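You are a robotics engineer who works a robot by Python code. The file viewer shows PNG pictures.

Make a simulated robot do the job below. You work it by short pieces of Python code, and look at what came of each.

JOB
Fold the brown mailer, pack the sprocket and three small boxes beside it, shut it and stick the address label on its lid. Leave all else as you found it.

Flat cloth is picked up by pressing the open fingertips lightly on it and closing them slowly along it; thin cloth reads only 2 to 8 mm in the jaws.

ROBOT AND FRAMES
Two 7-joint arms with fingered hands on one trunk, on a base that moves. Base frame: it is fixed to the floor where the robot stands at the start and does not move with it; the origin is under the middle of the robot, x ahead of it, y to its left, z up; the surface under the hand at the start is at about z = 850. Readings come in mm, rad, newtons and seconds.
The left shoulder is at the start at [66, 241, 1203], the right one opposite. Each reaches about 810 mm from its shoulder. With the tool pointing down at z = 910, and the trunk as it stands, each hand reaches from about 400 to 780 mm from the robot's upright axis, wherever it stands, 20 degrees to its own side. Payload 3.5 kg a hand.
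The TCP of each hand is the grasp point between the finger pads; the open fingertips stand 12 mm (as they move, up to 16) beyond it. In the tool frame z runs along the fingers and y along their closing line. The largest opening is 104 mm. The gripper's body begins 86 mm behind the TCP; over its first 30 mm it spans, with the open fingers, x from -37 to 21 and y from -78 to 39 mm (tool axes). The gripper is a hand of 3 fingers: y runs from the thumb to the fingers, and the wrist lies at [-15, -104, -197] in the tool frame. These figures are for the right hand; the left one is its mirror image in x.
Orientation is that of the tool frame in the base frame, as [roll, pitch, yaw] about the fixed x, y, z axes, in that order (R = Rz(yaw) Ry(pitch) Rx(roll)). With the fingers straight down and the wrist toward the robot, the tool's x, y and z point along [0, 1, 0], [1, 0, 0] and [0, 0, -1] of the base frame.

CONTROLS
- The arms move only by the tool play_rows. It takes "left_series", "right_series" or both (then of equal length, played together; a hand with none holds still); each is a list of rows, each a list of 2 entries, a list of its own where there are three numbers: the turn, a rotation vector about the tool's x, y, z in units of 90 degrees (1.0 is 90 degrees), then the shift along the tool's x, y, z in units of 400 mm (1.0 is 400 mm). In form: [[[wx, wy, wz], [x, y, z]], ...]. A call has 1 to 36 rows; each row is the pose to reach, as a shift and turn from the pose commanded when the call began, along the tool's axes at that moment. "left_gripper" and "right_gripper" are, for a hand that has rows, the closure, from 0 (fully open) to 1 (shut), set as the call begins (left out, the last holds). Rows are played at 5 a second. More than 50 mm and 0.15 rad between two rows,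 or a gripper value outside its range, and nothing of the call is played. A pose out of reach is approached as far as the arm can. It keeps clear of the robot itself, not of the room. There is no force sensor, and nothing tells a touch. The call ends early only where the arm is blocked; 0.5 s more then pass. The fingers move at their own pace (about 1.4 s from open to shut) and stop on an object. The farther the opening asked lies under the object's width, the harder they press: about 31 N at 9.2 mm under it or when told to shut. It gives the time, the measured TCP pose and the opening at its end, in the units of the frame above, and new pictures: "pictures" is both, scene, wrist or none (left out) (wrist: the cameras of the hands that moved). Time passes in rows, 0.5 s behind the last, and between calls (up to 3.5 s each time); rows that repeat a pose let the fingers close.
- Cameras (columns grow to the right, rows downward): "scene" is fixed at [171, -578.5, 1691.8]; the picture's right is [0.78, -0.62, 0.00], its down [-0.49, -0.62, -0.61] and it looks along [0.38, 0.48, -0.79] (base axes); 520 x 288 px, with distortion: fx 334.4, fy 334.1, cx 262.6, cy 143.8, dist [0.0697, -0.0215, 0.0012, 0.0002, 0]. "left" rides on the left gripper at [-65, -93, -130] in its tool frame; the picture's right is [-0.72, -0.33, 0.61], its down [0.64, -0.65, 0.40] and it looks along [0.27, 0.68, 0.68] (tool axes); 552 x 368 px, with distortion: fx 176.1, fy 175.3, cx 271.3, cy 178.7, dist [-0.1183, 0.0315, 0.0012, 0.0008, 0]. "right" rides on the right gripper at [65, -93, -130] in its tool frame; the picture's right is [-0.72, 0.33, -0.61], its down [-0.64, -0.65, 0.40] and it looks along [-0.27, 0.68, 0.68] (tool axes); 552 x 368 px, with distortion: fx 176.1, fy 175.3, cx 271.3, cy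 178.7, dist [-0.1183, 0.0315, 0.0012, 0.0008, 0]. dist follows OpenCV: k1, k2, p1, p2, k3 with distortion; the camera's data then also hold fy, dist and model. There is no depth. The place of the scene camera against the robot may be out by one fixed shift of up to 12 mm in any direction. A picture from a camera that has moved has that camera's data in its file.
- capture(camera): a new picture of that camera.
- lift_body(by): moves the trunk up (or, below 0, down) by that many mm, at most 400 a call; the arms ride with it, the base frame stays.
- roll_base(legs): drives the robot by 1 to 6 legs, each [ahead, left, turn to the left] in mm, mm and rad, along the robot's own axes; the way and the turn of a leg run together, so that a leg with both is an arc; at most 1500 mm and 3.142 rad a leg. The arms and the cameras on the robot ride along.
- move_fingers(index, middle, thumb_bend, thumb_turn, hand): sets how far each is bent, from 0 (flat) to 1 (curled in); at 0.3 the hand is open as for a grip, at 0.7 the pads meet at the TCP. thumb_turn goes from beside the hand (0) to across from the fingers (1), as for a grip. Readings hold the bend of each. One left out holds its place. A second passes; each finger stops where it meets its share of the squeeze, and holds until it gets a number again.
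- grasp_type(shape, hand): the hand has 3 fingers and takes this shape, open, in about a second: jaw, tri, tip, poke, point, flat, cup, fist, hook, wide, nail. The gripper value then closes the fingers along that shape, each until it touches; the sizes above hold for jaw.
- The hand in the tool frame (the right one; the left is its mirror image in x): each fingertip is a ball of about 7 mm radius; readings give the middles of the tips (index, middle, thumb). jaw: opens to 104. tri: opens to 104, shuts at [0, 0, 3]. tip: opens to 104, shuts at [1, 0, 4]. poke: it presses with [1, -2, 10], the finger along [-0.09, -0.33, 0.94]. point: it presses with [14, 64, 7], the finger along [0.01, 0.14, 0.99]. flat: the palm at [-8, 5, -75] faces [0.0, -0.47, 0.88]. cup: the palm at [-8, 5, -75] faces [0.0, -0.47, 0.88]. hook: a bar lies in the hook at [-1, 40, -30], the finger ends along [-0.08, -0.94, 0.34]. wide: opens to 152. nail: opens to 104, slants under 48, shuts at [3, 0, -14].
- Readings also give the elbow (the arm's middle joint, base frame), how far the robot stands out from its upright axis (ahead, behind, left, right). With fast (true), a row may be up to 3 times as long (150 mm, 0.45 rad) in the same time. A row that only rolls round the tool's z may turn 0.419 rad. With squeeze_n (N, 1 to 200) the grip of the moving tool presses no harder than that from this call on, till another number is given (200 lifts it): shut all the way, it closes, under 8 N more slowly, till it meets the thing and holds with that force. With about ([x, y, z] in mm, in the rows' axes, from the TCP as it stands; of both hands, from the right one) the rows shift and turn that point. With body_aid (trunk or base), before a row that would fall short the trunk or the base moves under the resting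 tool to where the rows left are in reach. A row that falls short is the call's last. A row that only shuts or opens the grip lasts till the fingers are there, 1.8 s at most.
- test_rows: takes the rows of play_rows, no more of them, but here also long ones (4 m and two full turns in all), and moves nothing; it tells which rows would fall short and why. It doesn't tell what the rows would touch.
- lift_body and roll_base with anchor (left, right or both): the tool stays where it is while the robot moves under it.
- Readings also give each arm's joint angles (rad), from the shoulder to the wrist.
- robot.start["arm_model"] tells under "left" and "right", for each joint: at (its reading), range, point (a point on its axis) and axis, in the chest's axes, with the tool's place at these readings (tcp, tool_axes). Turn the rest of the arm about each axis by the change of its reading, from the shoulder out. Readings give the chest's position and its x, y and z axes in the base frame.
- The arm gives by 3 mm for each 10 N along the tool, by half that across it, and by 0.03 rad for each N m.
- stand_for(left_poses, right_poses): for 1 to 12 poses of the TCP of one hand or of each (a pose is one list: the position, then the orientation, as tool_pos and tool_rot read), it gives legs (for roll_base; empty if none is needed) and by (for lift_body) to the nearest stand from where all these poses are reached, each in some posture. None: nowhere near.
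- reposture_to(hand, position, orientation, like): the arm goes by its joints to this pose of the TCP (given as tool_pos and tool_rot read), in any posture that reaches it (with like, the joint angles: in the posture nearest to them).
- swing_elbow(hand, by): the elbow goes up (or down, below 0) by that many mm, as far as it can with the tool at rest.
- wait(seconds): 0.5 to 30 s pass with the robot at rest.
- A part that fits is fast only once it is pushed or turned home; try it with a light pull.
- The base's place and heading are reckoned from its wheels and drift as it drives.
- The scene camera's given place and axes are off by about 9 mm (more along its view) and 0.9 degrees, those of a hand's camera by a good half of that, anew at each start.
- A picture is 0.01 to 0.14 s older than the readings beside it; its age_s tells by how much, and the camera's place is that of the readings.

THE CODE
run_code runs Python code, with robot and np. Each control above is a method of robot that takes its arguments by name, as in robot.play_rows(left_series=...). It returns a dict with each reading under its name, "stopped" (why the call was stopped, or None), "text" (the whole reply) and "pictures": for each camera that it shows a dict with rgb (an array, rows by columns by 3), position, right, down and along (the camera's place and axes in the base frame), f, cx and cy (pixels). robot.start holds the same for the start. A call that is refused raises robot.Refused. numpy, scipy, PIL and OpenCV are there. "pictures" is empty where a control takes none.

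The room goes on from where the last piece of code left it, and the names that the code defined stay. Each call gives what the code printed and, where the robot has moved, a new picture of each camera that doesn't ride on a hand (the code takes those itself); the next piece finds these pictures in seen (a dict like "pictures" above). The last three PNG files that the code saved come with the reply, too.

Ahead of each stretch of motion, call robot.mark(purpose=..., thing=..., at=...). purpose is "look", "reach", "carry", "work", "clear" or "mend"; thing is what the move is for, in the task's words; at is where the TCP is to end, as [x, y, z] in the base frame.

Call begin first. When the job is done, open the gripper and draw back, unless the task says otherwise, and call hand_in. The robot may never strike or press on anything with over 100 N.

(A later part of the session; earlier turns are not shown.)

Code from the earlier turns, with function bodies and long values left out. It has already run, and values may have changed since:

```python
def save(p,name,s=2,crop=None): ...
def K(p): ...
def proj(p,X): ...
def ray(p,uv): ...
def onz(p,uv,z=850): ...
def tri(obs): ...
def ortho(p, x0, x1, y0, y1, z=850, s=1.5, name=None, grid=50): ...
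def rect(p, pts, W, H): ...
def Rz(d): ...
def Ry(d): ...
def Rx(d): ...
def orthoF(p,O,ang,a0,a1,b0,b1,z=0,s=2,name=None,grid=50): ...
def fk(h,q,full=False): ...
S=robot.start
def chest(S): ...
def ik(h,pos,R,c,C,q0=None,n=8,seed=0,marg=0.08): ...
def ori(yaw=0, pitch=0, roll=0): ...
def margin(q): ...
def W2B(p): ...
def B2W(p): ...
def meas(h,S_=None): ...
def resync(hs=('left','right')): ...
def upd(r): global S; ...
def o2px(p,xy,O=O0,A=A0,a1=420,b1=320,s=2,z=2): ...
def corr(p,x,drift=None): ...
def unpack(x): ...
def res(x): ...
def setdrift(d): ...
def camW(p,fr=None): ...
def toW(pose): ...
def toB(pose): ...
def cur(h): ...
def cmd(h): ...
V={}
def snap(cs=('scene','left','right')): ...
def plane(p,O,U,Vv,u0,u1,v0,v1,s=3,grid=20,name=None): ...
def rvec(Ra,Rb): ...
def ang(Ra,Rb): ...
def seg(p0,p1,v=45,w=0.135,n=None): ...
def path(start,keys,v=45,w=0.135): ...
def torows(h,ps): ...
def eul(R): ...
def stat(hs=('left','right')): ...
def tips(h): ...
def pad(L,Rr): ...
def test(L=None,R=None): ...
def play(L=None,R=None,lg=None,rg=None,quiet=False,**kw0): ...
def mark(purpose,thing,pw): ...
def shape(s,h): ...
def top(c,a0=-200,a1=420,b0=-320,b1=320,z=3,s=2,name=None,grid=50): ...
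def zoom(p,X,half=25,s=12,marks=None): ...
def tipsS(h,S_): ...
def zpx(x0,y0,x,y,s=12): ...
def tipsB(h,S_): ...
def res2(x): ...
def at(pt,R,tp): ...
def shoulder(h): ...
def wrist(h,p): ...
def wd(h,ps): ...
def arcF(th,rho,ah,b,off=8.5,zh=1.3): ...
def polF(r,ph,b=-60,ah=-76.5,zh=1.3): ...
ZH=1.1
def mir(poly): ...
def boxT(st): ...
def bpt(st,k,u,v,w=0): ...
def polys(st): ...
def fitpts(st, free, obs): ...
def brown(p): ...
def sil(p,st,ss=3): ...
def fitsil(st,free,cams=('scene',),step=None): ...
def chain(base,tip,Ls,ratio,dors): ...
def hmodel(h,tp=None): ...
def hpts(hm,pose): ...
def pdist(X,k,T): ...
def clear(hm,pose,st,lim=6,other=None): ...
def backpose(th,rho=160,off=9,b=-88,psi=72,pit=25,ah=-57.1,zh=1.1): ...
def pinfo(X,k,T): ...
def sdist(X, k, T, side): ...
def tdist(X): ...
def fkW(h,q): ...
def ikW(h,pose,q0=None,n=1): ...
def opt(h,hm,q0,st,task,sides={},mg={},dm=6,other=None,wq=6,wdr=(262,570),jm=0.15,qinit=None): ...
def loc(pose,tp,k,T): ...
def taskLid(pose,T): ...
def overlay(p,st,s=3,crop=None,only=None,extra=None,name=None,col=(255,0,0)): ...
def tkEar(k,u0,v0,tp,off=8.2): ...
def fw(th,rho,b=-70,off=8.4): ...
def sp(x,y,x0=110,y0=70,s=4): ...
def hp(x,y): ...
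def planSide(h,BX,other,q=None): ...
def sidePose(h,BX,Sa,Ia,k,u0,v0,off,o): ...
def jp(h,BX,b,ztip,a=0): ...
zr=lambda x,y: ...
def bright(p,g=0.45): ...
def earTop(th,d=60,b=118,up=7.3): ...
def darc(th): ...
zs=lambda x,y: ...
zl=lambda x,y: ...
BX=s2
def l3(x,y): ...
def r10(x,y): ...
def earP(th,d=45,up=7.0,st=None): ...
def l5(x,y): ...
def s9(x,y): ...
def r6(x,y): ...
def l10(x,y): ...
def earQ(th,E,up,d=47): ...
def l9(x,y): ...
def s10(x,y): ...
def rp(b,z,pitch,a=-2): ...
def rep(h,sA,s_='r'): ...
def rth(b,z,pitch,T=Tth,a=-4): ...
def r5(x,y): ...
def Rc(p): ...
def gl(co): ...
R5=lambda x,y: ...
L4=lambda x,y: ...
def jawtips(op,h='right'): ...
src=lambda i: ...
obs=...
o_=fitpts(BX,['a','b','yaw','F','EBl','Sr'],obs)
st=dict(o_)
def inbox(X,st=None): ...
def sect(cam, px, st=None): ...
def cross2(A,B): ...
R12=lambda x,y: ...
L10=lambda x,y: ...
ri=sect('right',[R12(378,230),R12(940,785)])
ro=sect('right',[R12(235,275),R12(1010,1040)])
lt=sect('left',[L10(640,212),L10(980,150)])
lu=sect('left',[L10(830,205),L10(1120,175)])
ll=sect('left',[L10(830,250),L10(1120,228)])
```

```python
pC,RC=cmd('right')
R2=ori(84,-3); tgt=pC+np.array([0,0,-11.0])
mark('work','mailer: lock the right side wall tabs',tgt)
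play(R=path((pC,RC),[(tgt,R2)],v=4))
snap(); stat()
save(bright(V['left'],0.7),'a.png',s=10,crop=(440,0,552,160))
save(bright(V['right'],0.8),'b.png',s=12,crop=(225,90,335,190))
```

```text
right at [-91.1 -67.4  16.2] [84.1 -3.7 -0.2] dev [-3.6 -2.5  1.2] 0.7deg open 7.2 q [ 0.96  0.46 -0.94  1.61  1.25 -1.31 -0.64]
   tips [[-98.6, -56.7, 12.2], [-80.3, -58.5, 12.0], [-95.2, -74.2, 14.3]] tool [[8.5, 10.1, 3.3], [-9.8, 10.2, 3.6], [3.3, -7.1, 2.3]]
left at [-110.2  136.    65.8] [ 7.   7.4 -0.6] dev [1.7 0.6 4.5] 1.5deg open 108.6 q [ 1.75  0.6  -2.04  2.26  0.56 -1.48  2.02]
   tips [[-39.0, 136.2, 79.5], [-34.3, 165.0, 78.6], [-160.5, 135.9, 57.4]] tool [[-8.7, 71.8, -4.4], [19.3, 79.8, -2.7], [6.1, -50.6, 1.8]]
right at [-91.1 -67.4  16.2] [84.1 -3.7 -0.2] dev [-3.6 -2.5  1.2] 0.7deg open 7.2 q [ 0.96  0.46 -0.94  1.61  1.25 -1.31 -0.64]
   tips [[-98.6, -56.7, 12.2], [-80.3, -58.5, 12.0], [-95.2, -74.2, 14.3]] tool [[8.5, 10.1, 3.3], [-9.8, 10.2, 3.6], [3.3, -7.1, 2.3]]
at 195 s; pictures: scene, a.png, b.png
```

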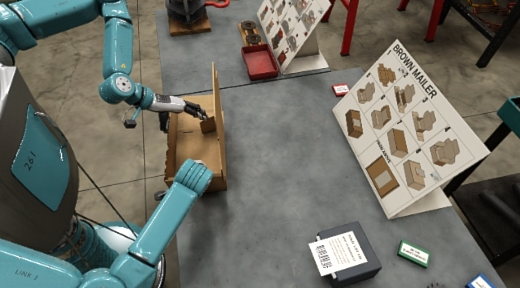

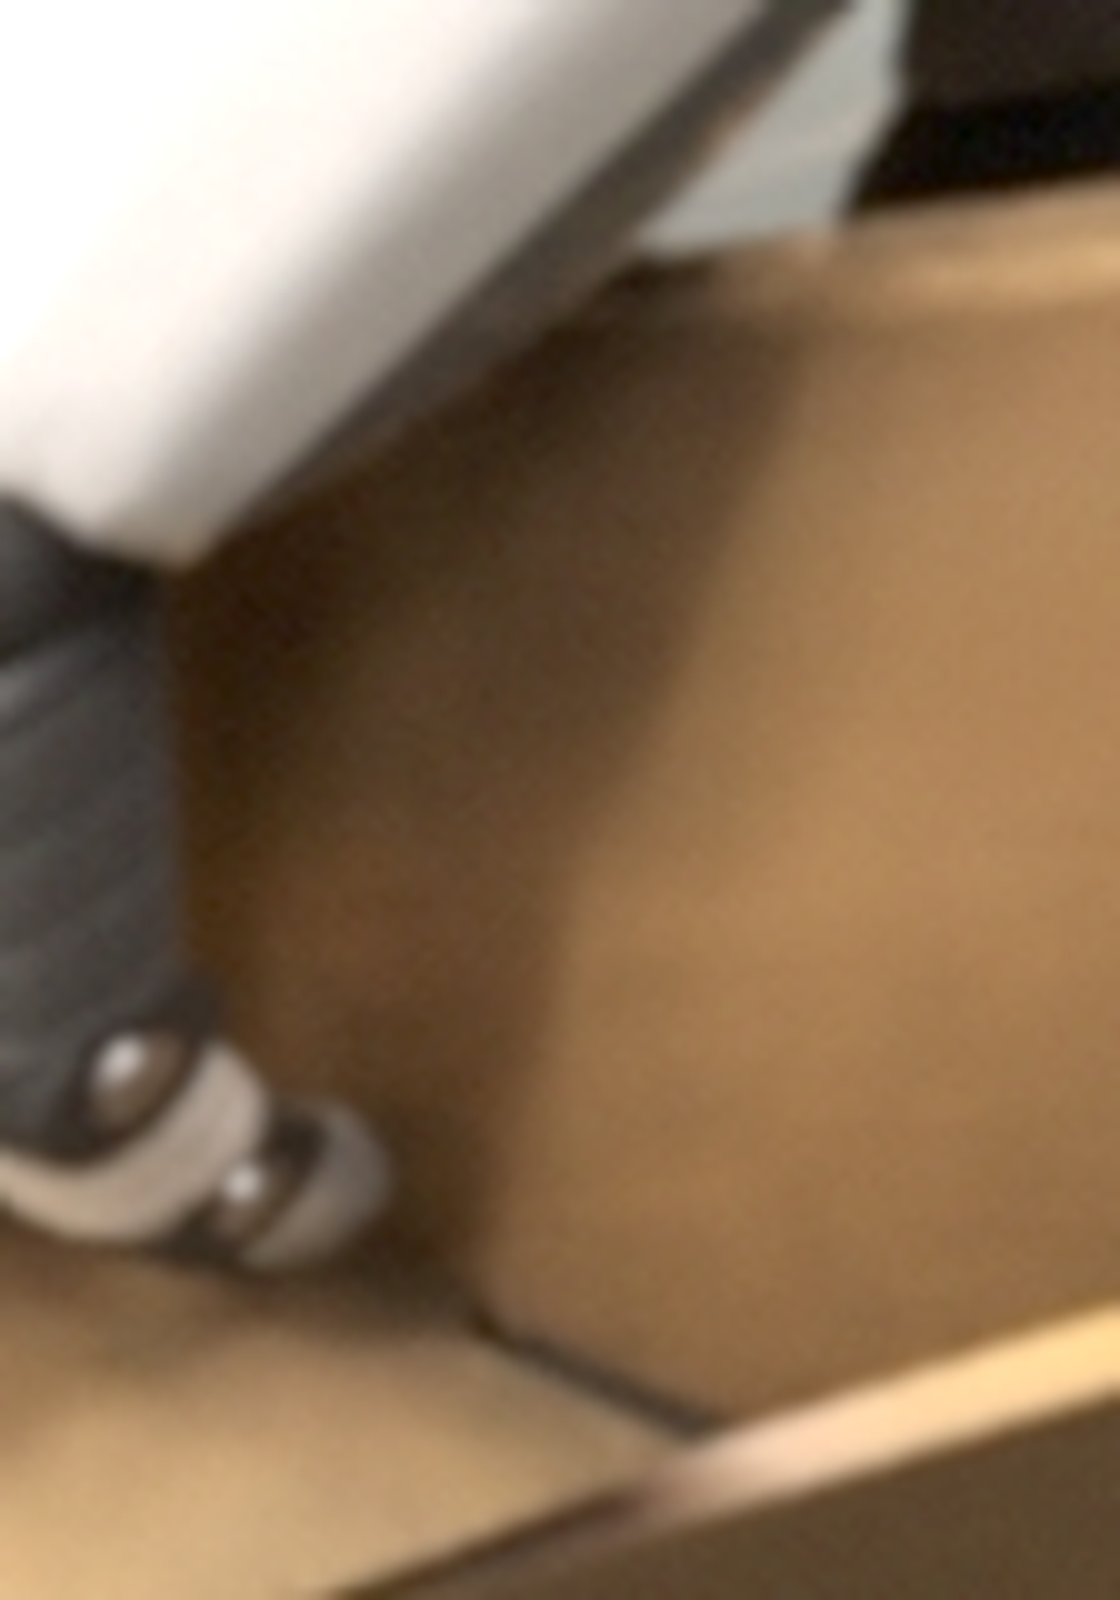

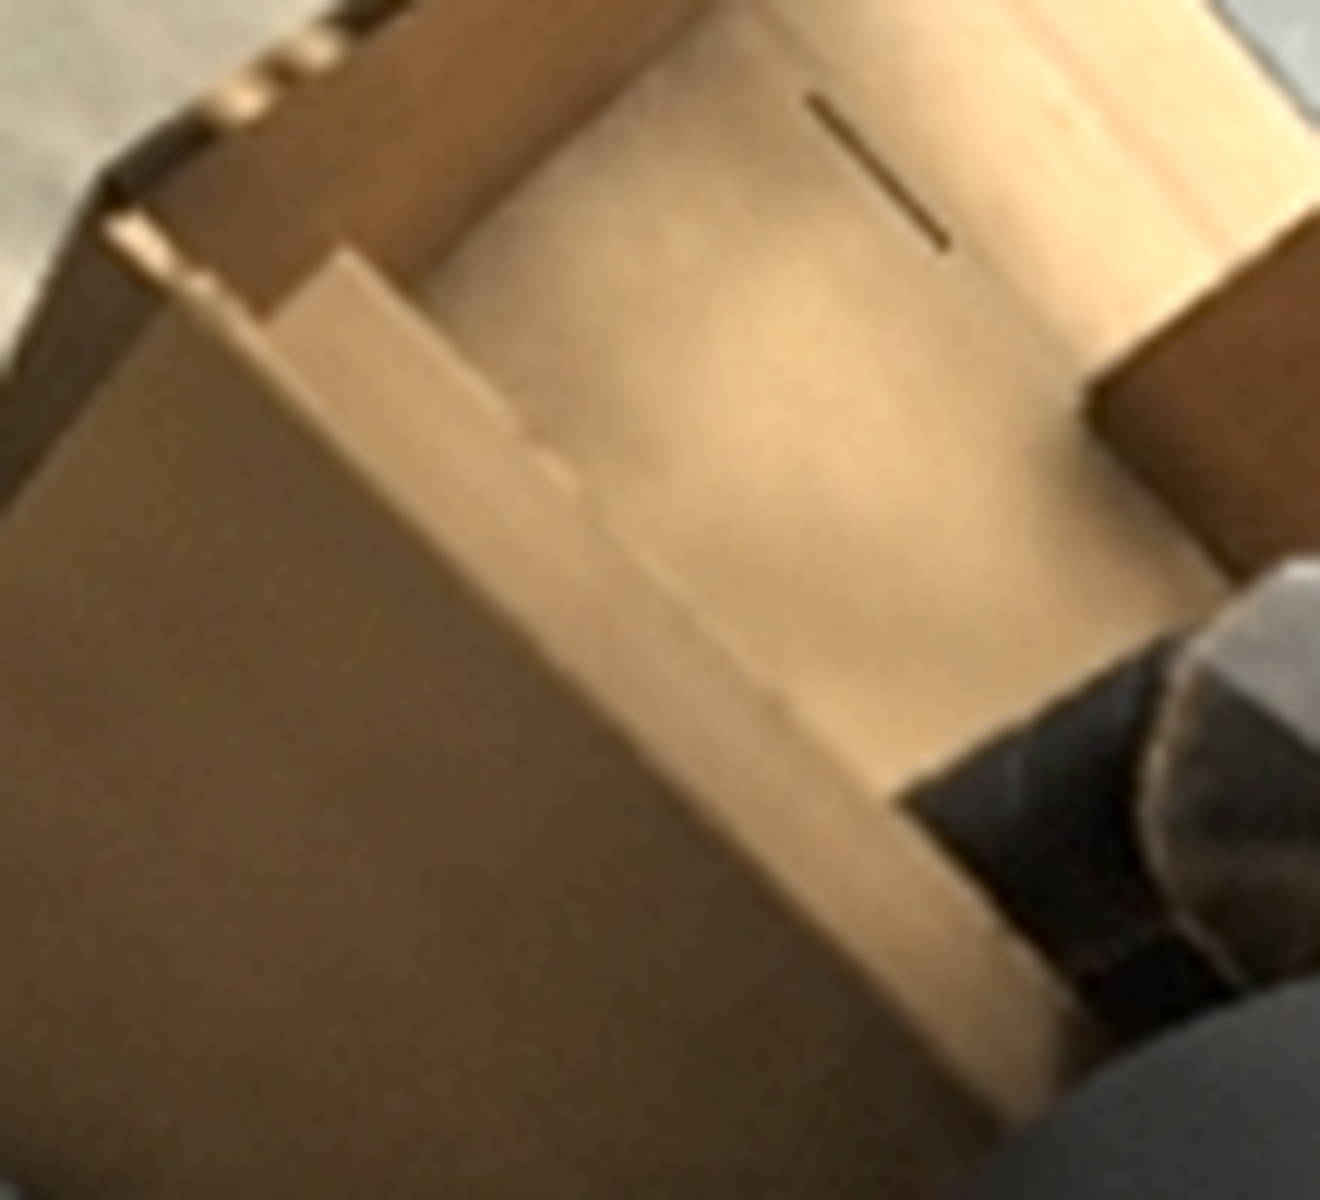

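```python
pC,RC=cmd('right')
tgt=pC+np.array([1,0,14.0]); R2=ori(83,0)
mark('clear','brown mailer right side wall',tgt)
play(R=[(pC+[0,0,2.0],RC),(pC+[0,0,5.0],RC),(pC+[.5,0,9.0],R2),(tgt,R2)],rg=0.68)
snap(); stat()
save(bright(V['left'],0.7),'a.png',s=10,crop=(440,0,552,160))
save(bright(V['right'],0.8),'b.png',s=4,crop=(130,30,420,300))
save(bright(V['left'],0.7),'c.png',s=4,crop=(200,0,552,320))
```

```text
right at [-86.9 -69.1  22.8] [82.8 -1.6  0.1] dev [-0.4 -4.2 -6.2] 1.6deg open 37.4 q [ 0.95  0.48 -0.91  1.61  1.27 -1.3  -0.64]
   tips [[-90.0, -40.2, 17.7], [-72.4, -40.9, 19.0], [-90.7, -92.5, 20.5]] tool [[6.7, 28.4, 4.3], [-10.8, 29.9, 3.0], [0.8, -23.6, 3.0]]
left at [-107.4  135.4   68.9] [ 7.1  8.  -0.7] dev [ 4.5 -0.   7.6] 2.1deg open 108.3 q [ 1.75  0.6  -2.04  2.27  0.56 -1.49  2.02]
   tips [[-36.4, 135.6, 83.4], [-32.4, 148.7, 77.9], [-157.2, 135.9, 60.1]] tool [[-8.7, 71.8, -4.4], [3.8, 76.6, 1.6], [6.7, -50.1, 1.8]]
right at [-86.9 -69.1  22.8] [82.8 -1.6  0.1] dev [-0.4 -4.2 -6.2] 1.6deg open 37.4 q [ 0.95  0.48 -0.91  1.61  1.27 -1.3  -0.64]
   tips [[-90.0, -40.2, 17.7], [-72.4, -40.9, 19.0], [-90.7, -92.5, 20.5]] tool [[6.7, 28.4, 4.3], [-10.8, 29.9, 3.0], [0.8, -23.6, 3.0]]
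at 197 s; pictures: scene, a.png, b.png, c.png
```

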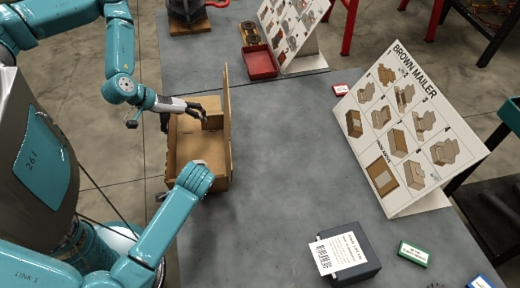

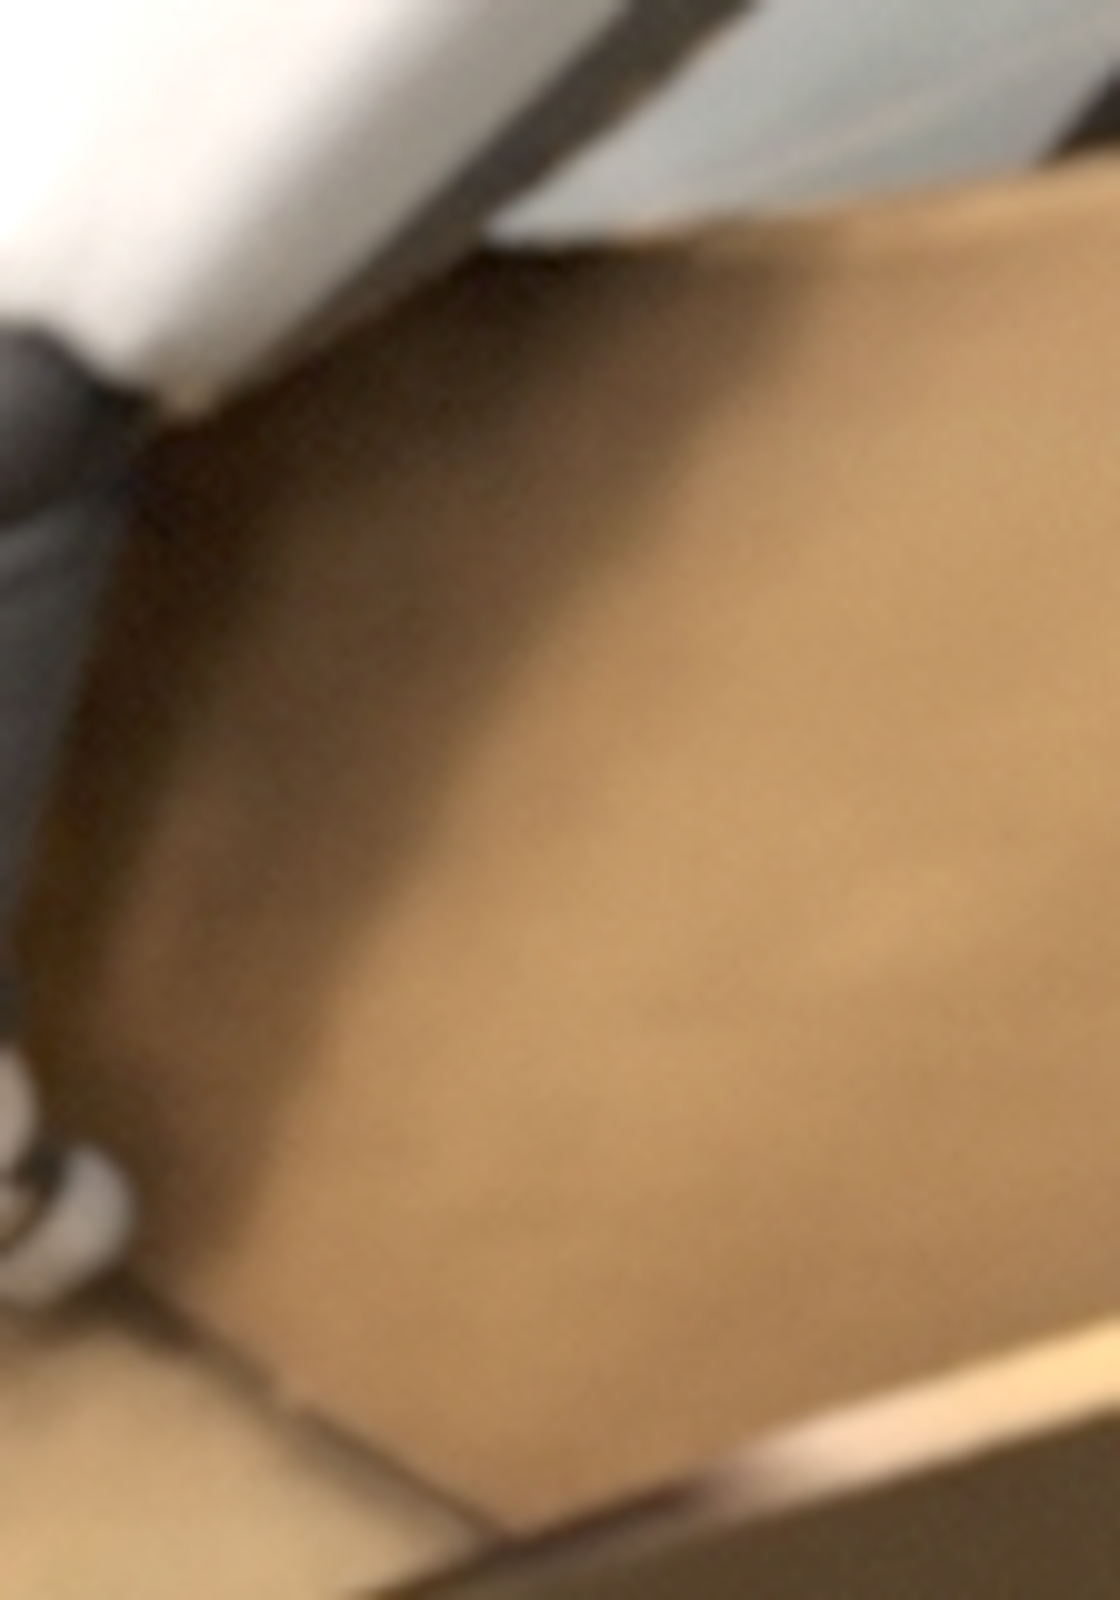

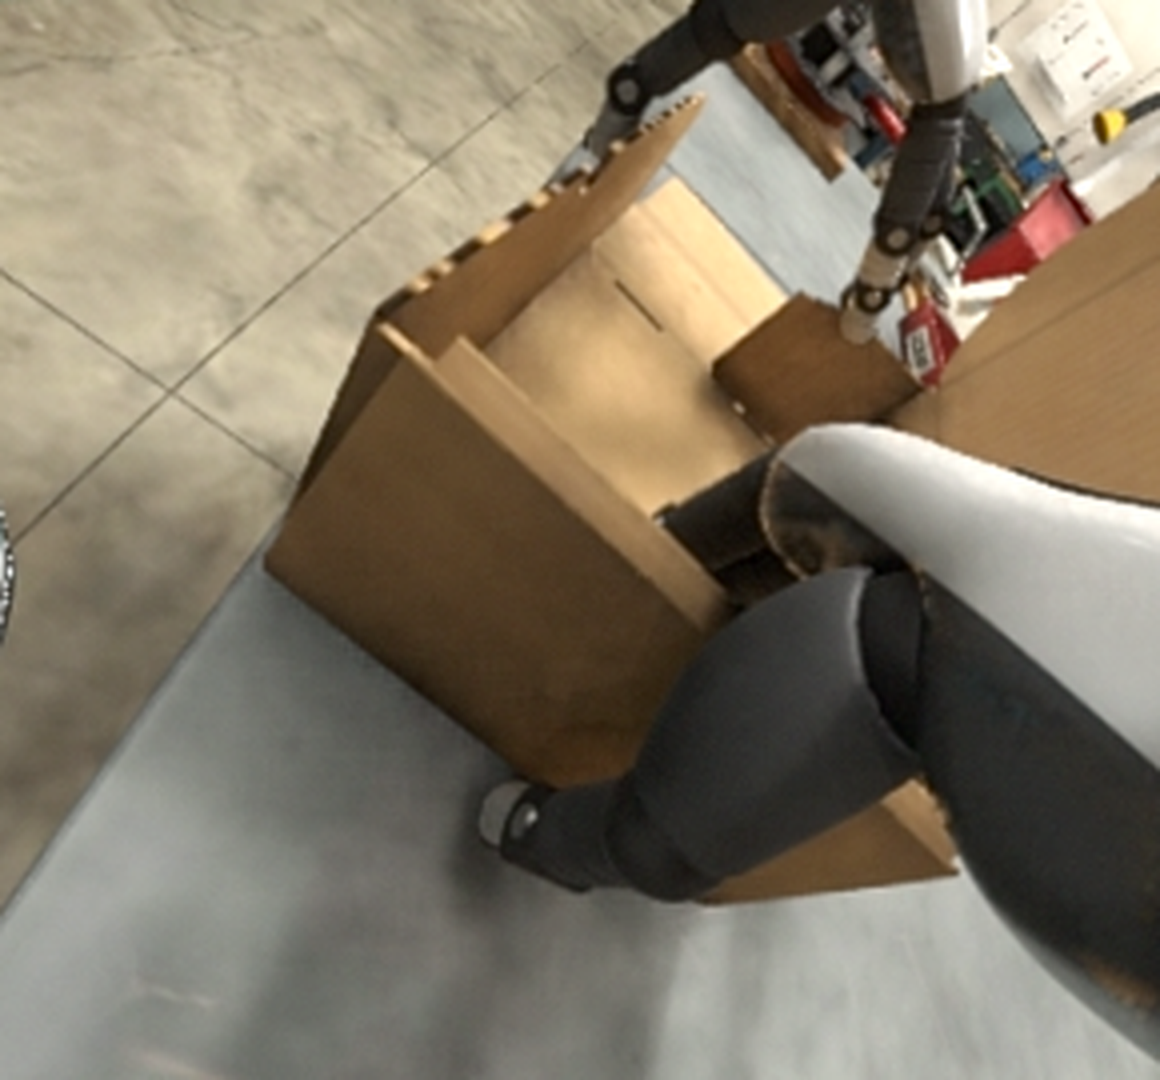

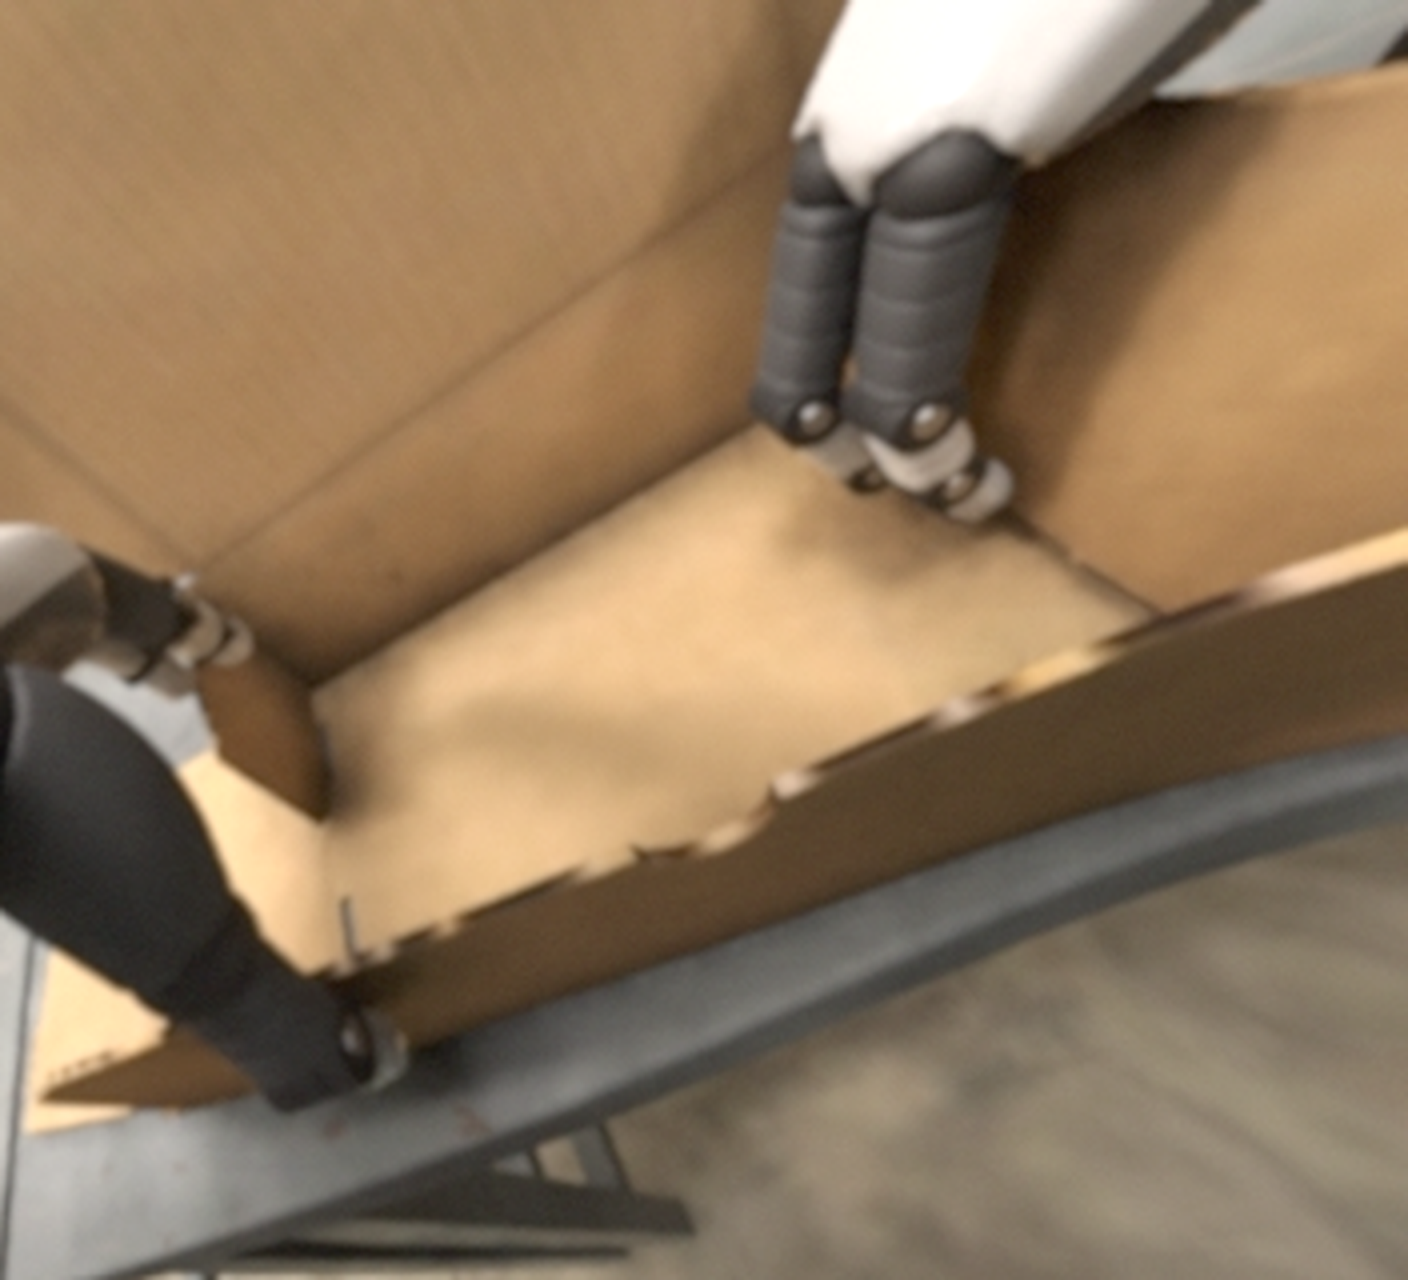

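```python
R4=lambda x,y:(130+x/4,30+y/4)
obs=[(V['right'],'Sr',-77.5,-118,R4(266,566)),(V['right'],'Sr',77.5,-118,R4(700,903)),(V['right'],'Sr',-77.5,-197,R4(407,353)),(V['right'],'Sr',77.5,-197,R4(957,872)),
(V['right'],'F',-154.6,-115.8,R4(379,312)),(V['right'],'base',-56,111.7,R4(617,281)),(V['right'],'base',-25,111.7,R4(662,330)),(V['right'],'EBl',79,187,R4(713,370)),(V['right'],'EBl',138,187,R4(801,292)),
(V['right'],'EFl',-138,187,R4(703,95)),(V['left'],'base',-25,111.7,L4(346,898)),(V['left'],'base',76.5,115.8,L4(312,690)),(V['left'],'EBl',79,187,L4(326,820)),(V['left'],'B',155,115.8,L4(186,580)),(V['left'],'EFl',-138,187,L4(42,1098))]
o_=fitpts(BX,['a','b','yaw','F','B','EBl','Sr'],obs)
BX.update(o_); BX.update(Pr=55,Ir=112)
print(inbox(tips('left')).round(1)); print(inbox(tips('right')).round(1))
overlay(bright(V['right'],0.6),BX,s=3,name='b.png',crop=(100,0,552,330))
overlay(bright(V['left'],0.6),BX,s=4,crop=(200,0,552,320),name='c.png');
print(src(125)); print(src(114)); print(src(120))
```

```text
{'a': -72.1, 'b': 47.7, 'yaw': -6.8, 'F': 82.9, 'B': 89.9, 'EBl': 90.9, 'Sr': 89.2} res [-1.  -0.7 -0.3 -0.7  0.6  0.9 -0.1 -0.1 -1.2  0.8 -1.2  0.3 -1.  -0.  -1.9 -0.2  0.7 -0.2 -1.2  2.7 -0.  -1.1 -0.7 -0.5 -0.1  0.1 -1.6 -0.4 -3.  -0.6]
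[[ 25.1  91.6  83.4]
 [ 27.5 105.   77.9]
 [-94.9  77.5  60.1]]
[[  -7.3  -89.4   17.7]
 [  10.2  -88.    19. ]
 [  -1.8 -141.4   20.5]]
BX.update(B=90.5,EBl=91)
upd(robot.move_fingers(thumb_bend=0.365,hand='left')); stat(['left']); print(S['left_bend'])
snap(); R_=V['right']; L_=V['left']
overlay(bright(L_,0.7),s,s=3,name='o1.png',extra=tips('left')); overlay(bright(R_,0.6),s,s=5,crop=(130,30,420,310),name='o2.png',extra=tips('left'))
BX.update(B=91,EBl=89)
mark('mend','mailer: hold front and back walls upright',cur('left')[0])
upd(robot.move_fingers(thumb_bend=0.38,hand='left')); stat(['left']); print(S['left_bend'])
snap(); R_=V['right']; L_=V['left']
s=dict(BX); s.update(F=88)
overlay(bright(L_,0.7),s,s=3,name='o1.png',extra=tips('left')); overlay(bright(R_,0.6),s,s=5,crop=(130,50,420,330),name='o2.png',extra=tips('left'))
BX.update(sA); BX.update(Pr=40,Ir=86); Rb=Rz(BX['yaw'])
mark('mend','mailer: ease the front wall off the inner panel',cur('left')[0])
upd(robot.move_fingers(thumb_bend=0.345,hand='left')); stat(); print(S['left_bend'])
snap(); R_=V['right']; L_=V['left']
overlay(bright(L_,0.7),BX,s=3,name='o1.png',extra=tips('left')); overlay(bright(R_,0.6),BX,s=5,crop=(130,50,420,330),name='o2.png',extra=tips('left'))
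at 197 s; pictures: b.png, c.png
```

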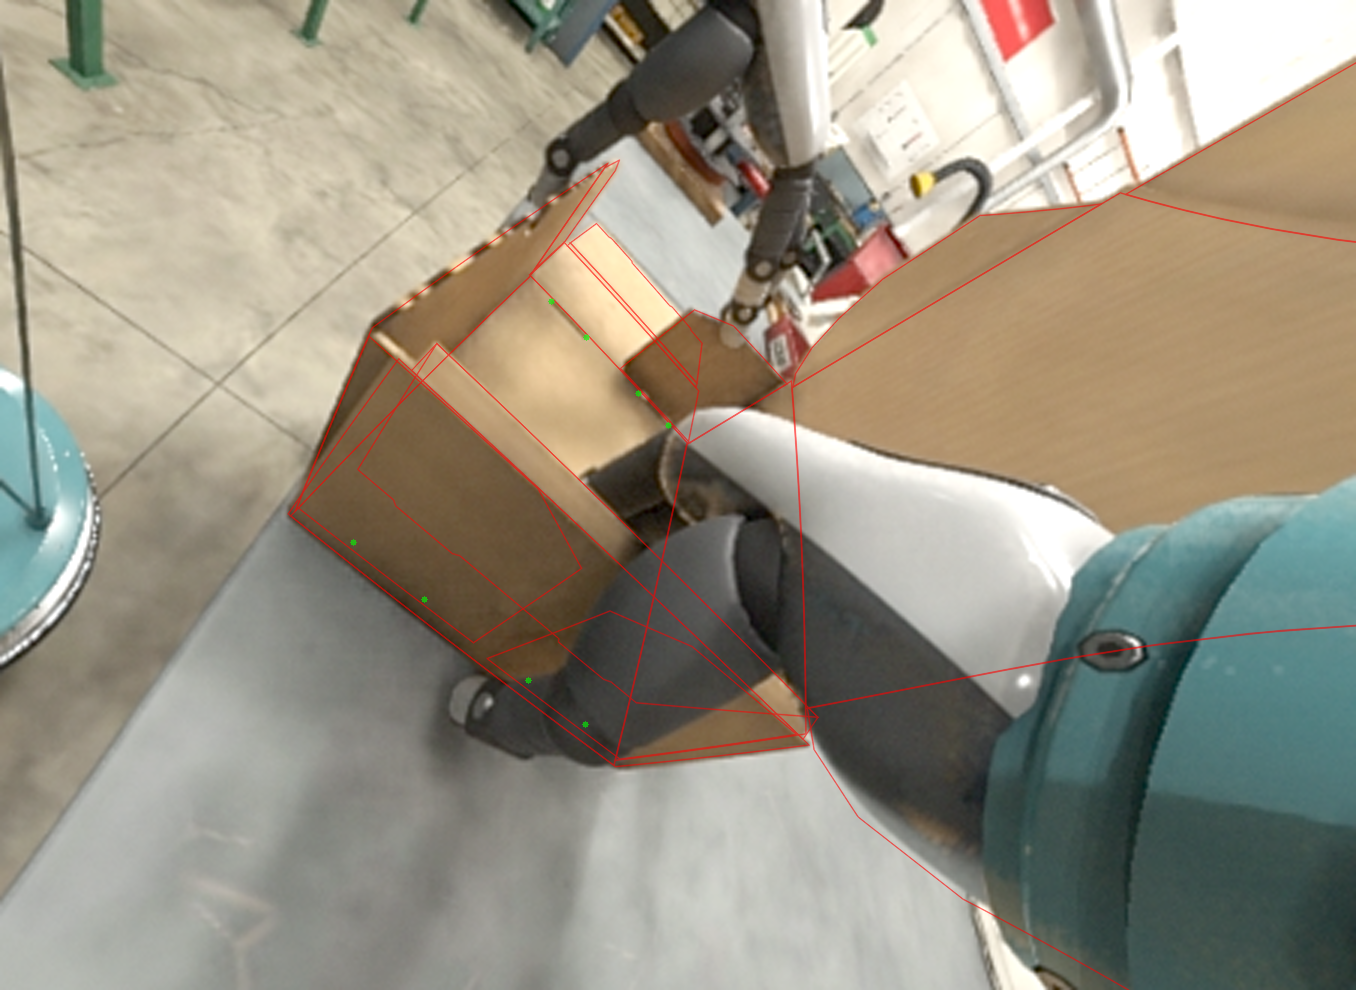

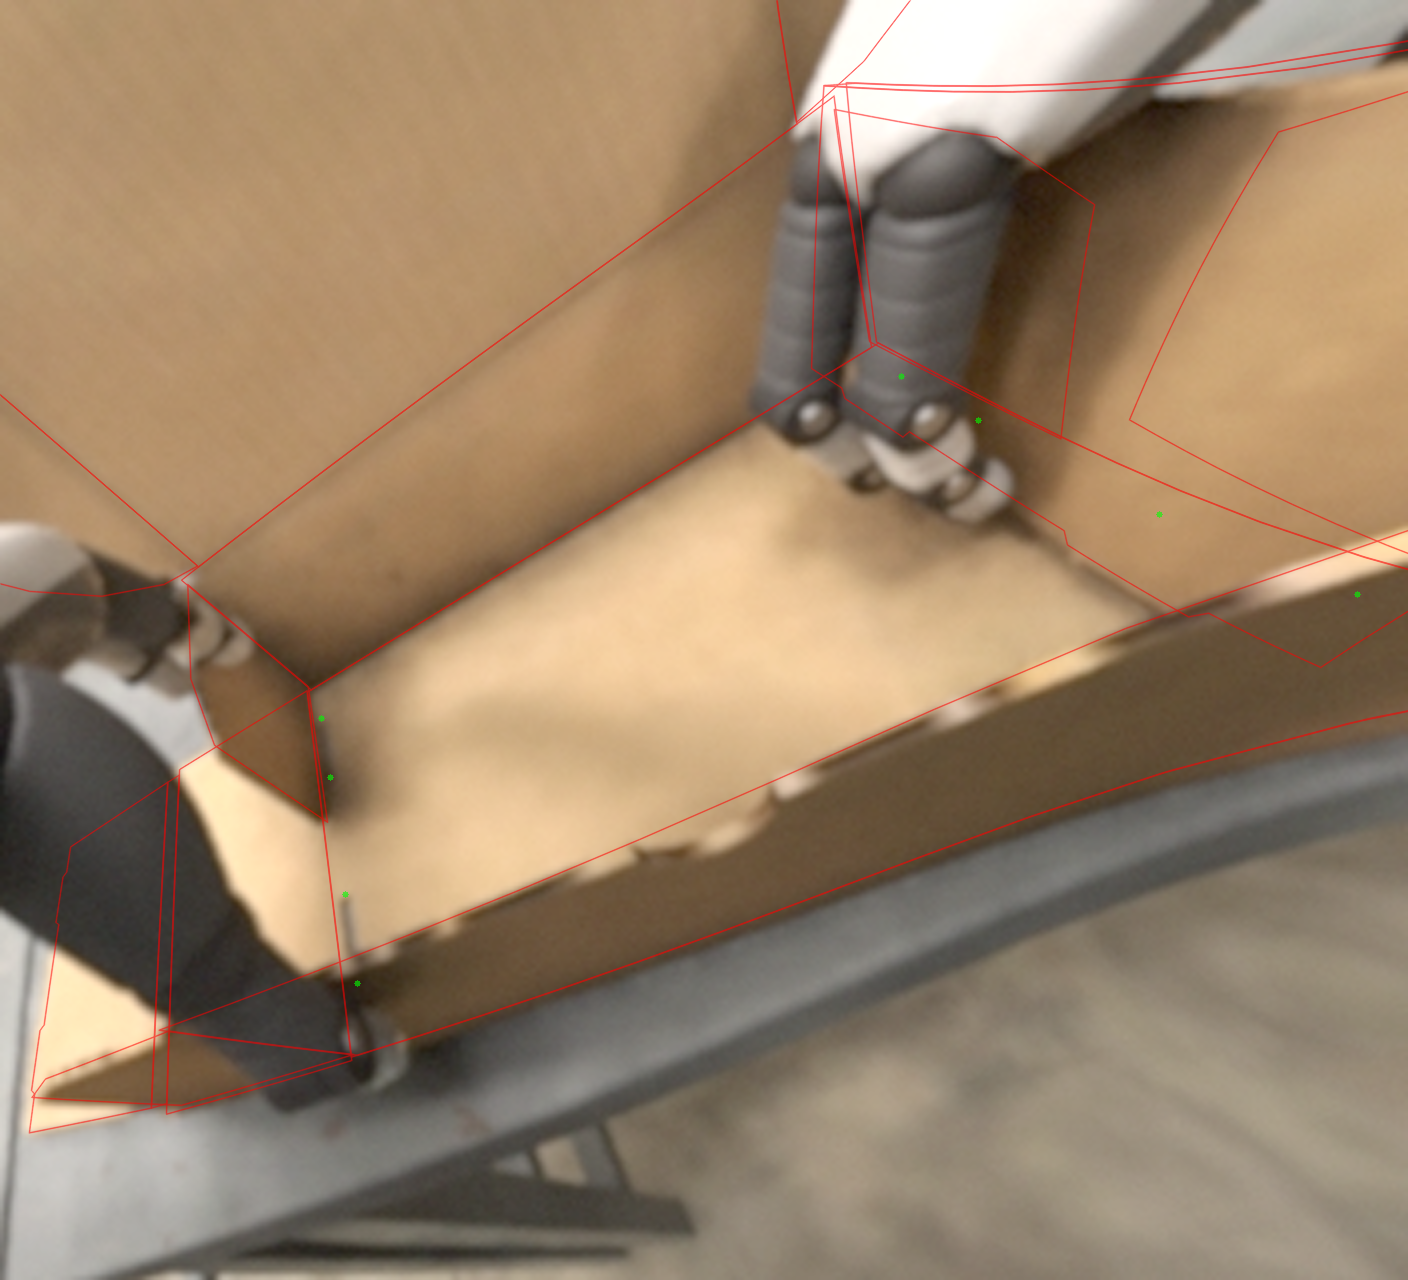

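```python
mark('mend','mailer: hold front and back walls upright',cur('left')[0])
upd(robot.move_fingers(thumb_bend=0.425,hand='left')); stat(); print(S['left_bend'])
snap(); print(inbox(tips('left')).round(1))
st=dict(BX); st['F']=88
overlay(bright(V['right'],0.7),st,s=4,name='b.png',crop=(130,30,420,300))
overlay(bright(V['left'],0.7),st,s=4,crop=(200,0,552,320),name='c.png');
```

```text
left at [-109.2  135.4   64.2] [ 7.   6.5 -0.6] dev [ 2.7 -0.1  2.9] 0.8deg open 103.7 q [ 1.75  0.61 -2.04  2.26  0.58 -1.47  2.01]
   tips [[-37.9, 135.5, 76.8], [-35.1, 155.7, 71.9], [-154.8, 132.0, 56.3]] tool [[-8.7, 71.8, -4.4], [11.0, 76.4, 0.9], [2.3, -46.3, 2.6]]
right at [-86.5 -68.7  22.9] [82.8 -1.6  0.1] dev [-0.  -3.8 -6.1] 1.6deg open 32.9 q [ 0.95  0.48 -0.91  1.61  1.27 -1.3  -0.64]
   tips [[-89.6, -44.9, 18.3], [-72.7, -47.9, 19.1], [-89.4, -93.0, 20.4]] tool [[6.1, 23.3, 4.0], [-11.1, 22.5, 3.2], [-0.2, -24.4, 3.2]]
[0.2, 0.2, 0.34, 1.0]
[[ 23.6  91.3  76.8]
 [ 23.9 111.6  71.9]
 [-92.1  73.9  56.3]]
at 199 s; pictures: scene, b.png, c.png
```

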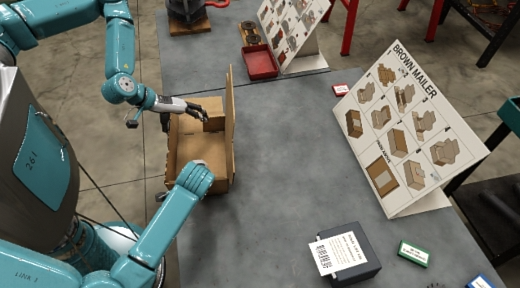

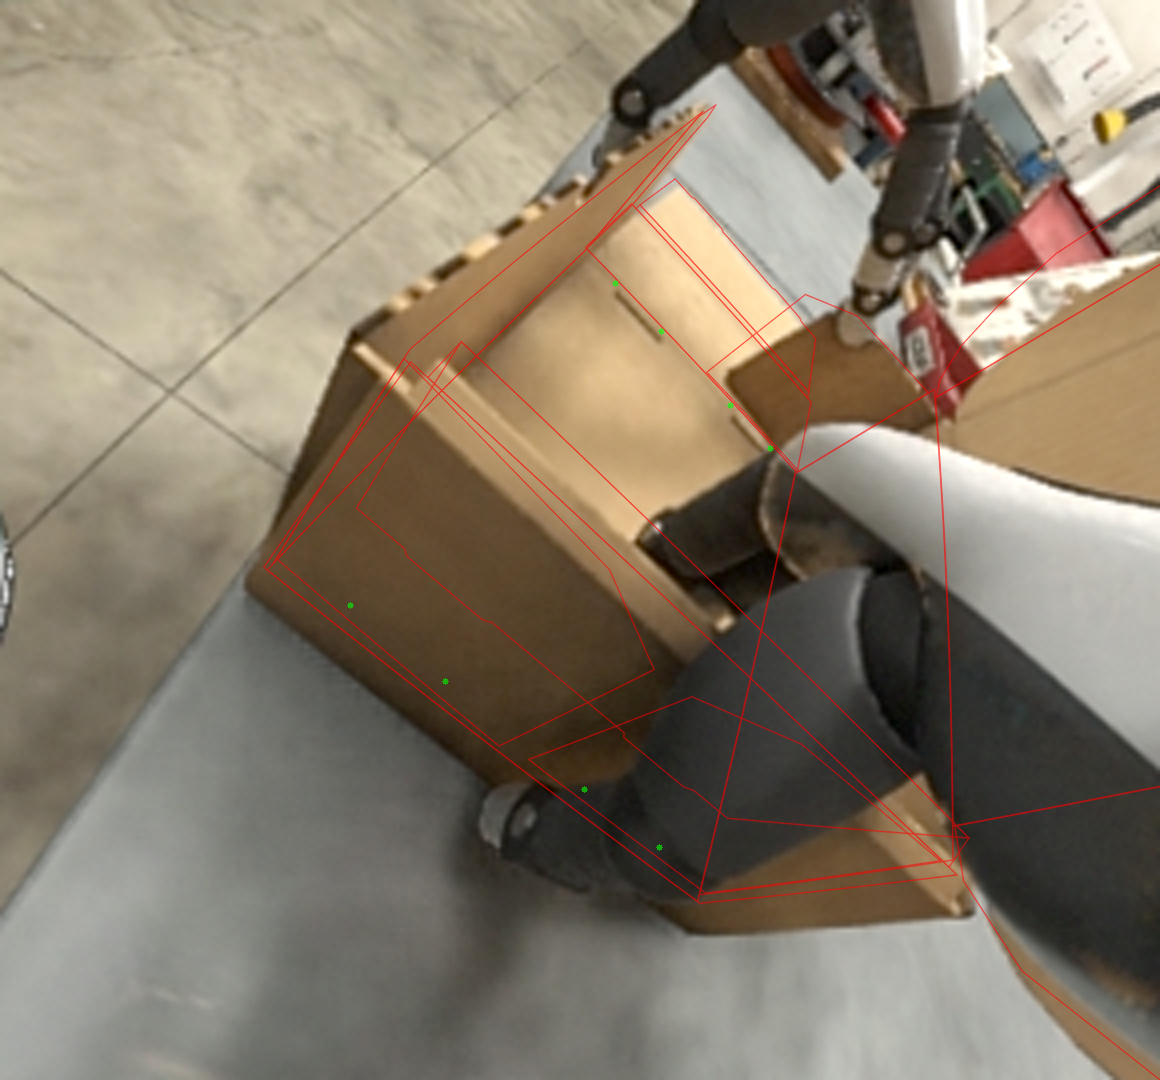

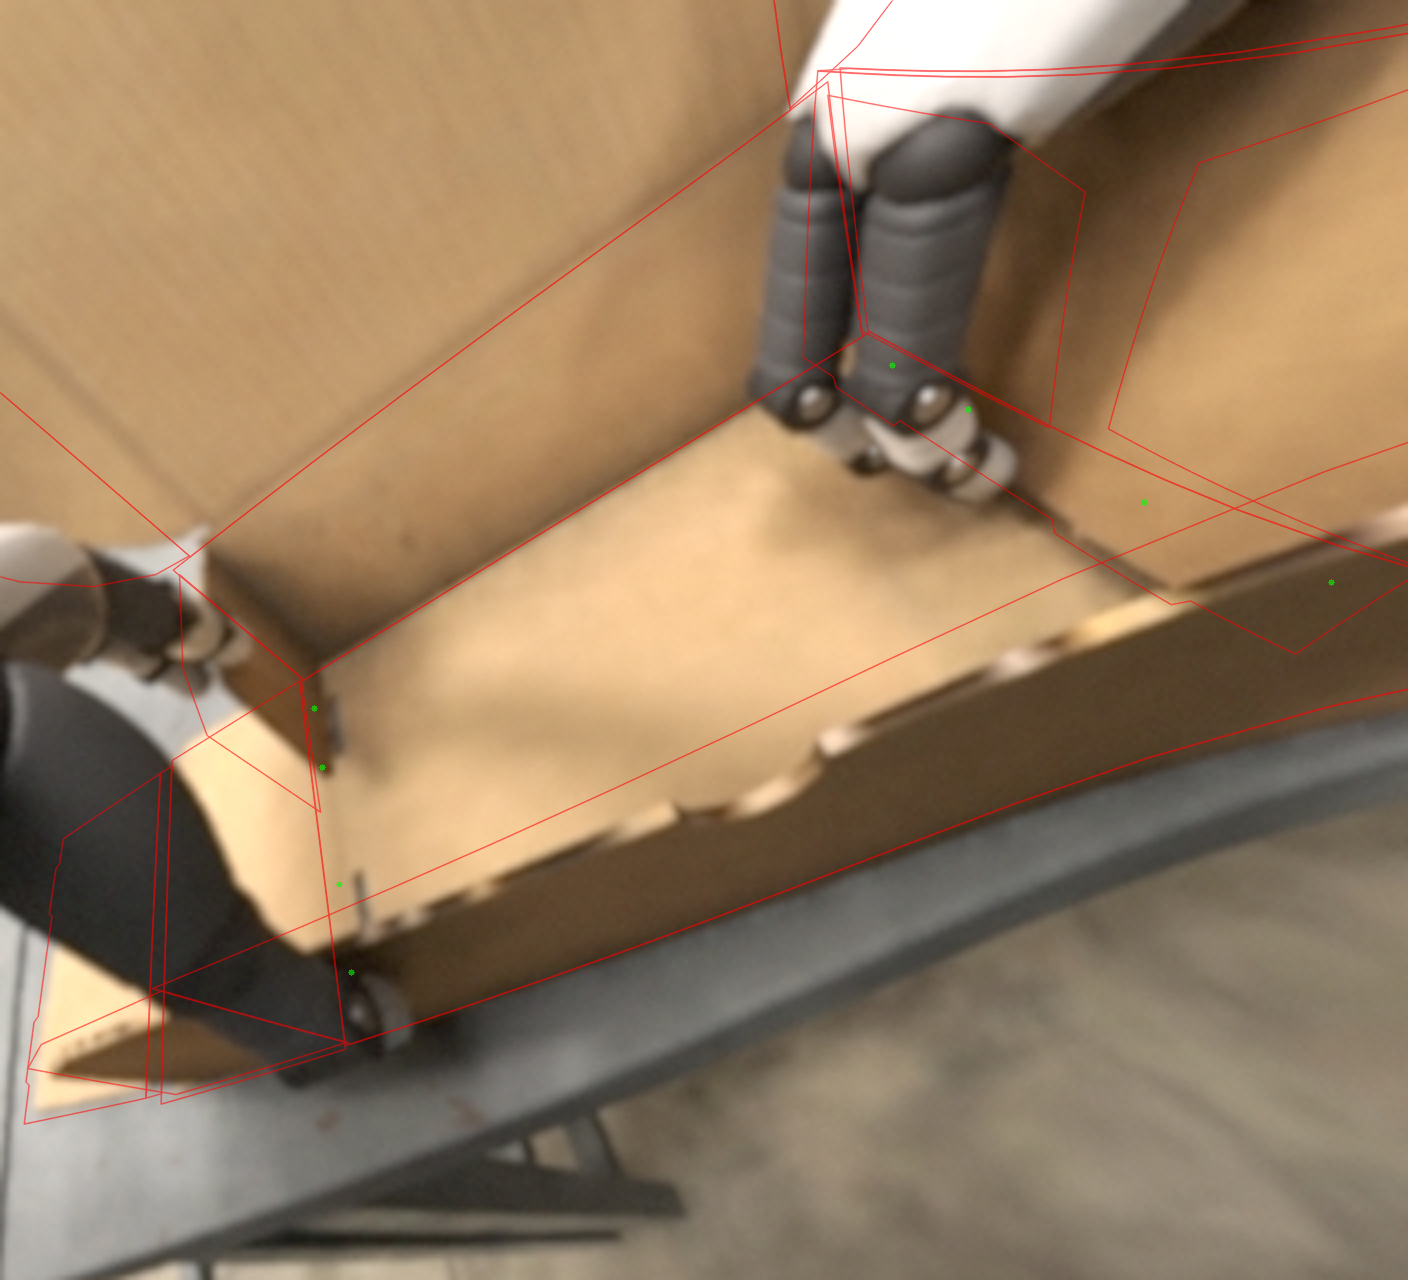

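```python
obs=[(V['right'],'Sr',-77.5,-118,R4(246,586)),(V['right'],'Sr',77.5,-118,R4(692,934)),(V['right'],'Sr',-77.5,-197,R4(382,378)),(V['right'],'Sr',77.5,-197,R4(972,912)),
(V['right'],'F',-154.6,-115.8,R4(352,333)),(V['right'],'base',-56,111.7,R4(615,292)),(V['right'],'base',-25,111.7,R4(661,340)),(V['right'],'EBl',79,187,R4(726,376)),
(V['right'],'EFl',-138,187,R4(707,105)),(V['left'],'base',-25,111.7,L4(358,872)),(V['left'],'base',76.5,115.8,L4(322,668)),(V['left'],'EBl',79,187,L4(330,772)),(V['left'],'B',155,115.8,L4(208,540)),(V['left'],'EFl',-138,187,L4(54,1072))]
o_=fitpts(BX,['a','b','yaw','F','B','EBl','Sr'],obs)
BX.update(o_); BX.update(Pr=55,Ir=112)
print(inbox(tips('left')).round(1)); print(inbox(tips('right')).round(1))
overlay(bright(V['right'],0.6),BX,s=4,name='b.png',crop=(130,30,420,300))
overlay(bright(V['left'],0.6),BX,s=4,crop=(200,0,552,320),name='c.png');
top('scene',-250,500,-100,900,z=0,s=1,name='a.png');
```

```text
{'a': -71.7, 'b': 39.3, 'yaw': -7.4, 'F': 82.7, 'B': 80.7, 'EBl': 95.3, 'Sr': 89.3} res [-0.8  0.1 -0.2 -0.9  0.8  1.1 -4.1 -0.2 -1.2  1.3 -1.   0.3 -1.   0.4 -0.8 -0.2 -2.   2.3 -0.1 -1.1 -1.  -1.1 -0.2 -0.2 -4.  -1.7 -3.1 -0.5]
[[ 21.2  99.8  76.8]
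 [ 21.3 120.1  71.9]
 [-94.4  81.2  56.3]]
[[  -6.9  -85.9   18.3]
 [  10.3  -86.6   19.1]
 [  -0.5 -133.5   20.4]]
at 199 s; pictures: b.png, c.png, a.png
```

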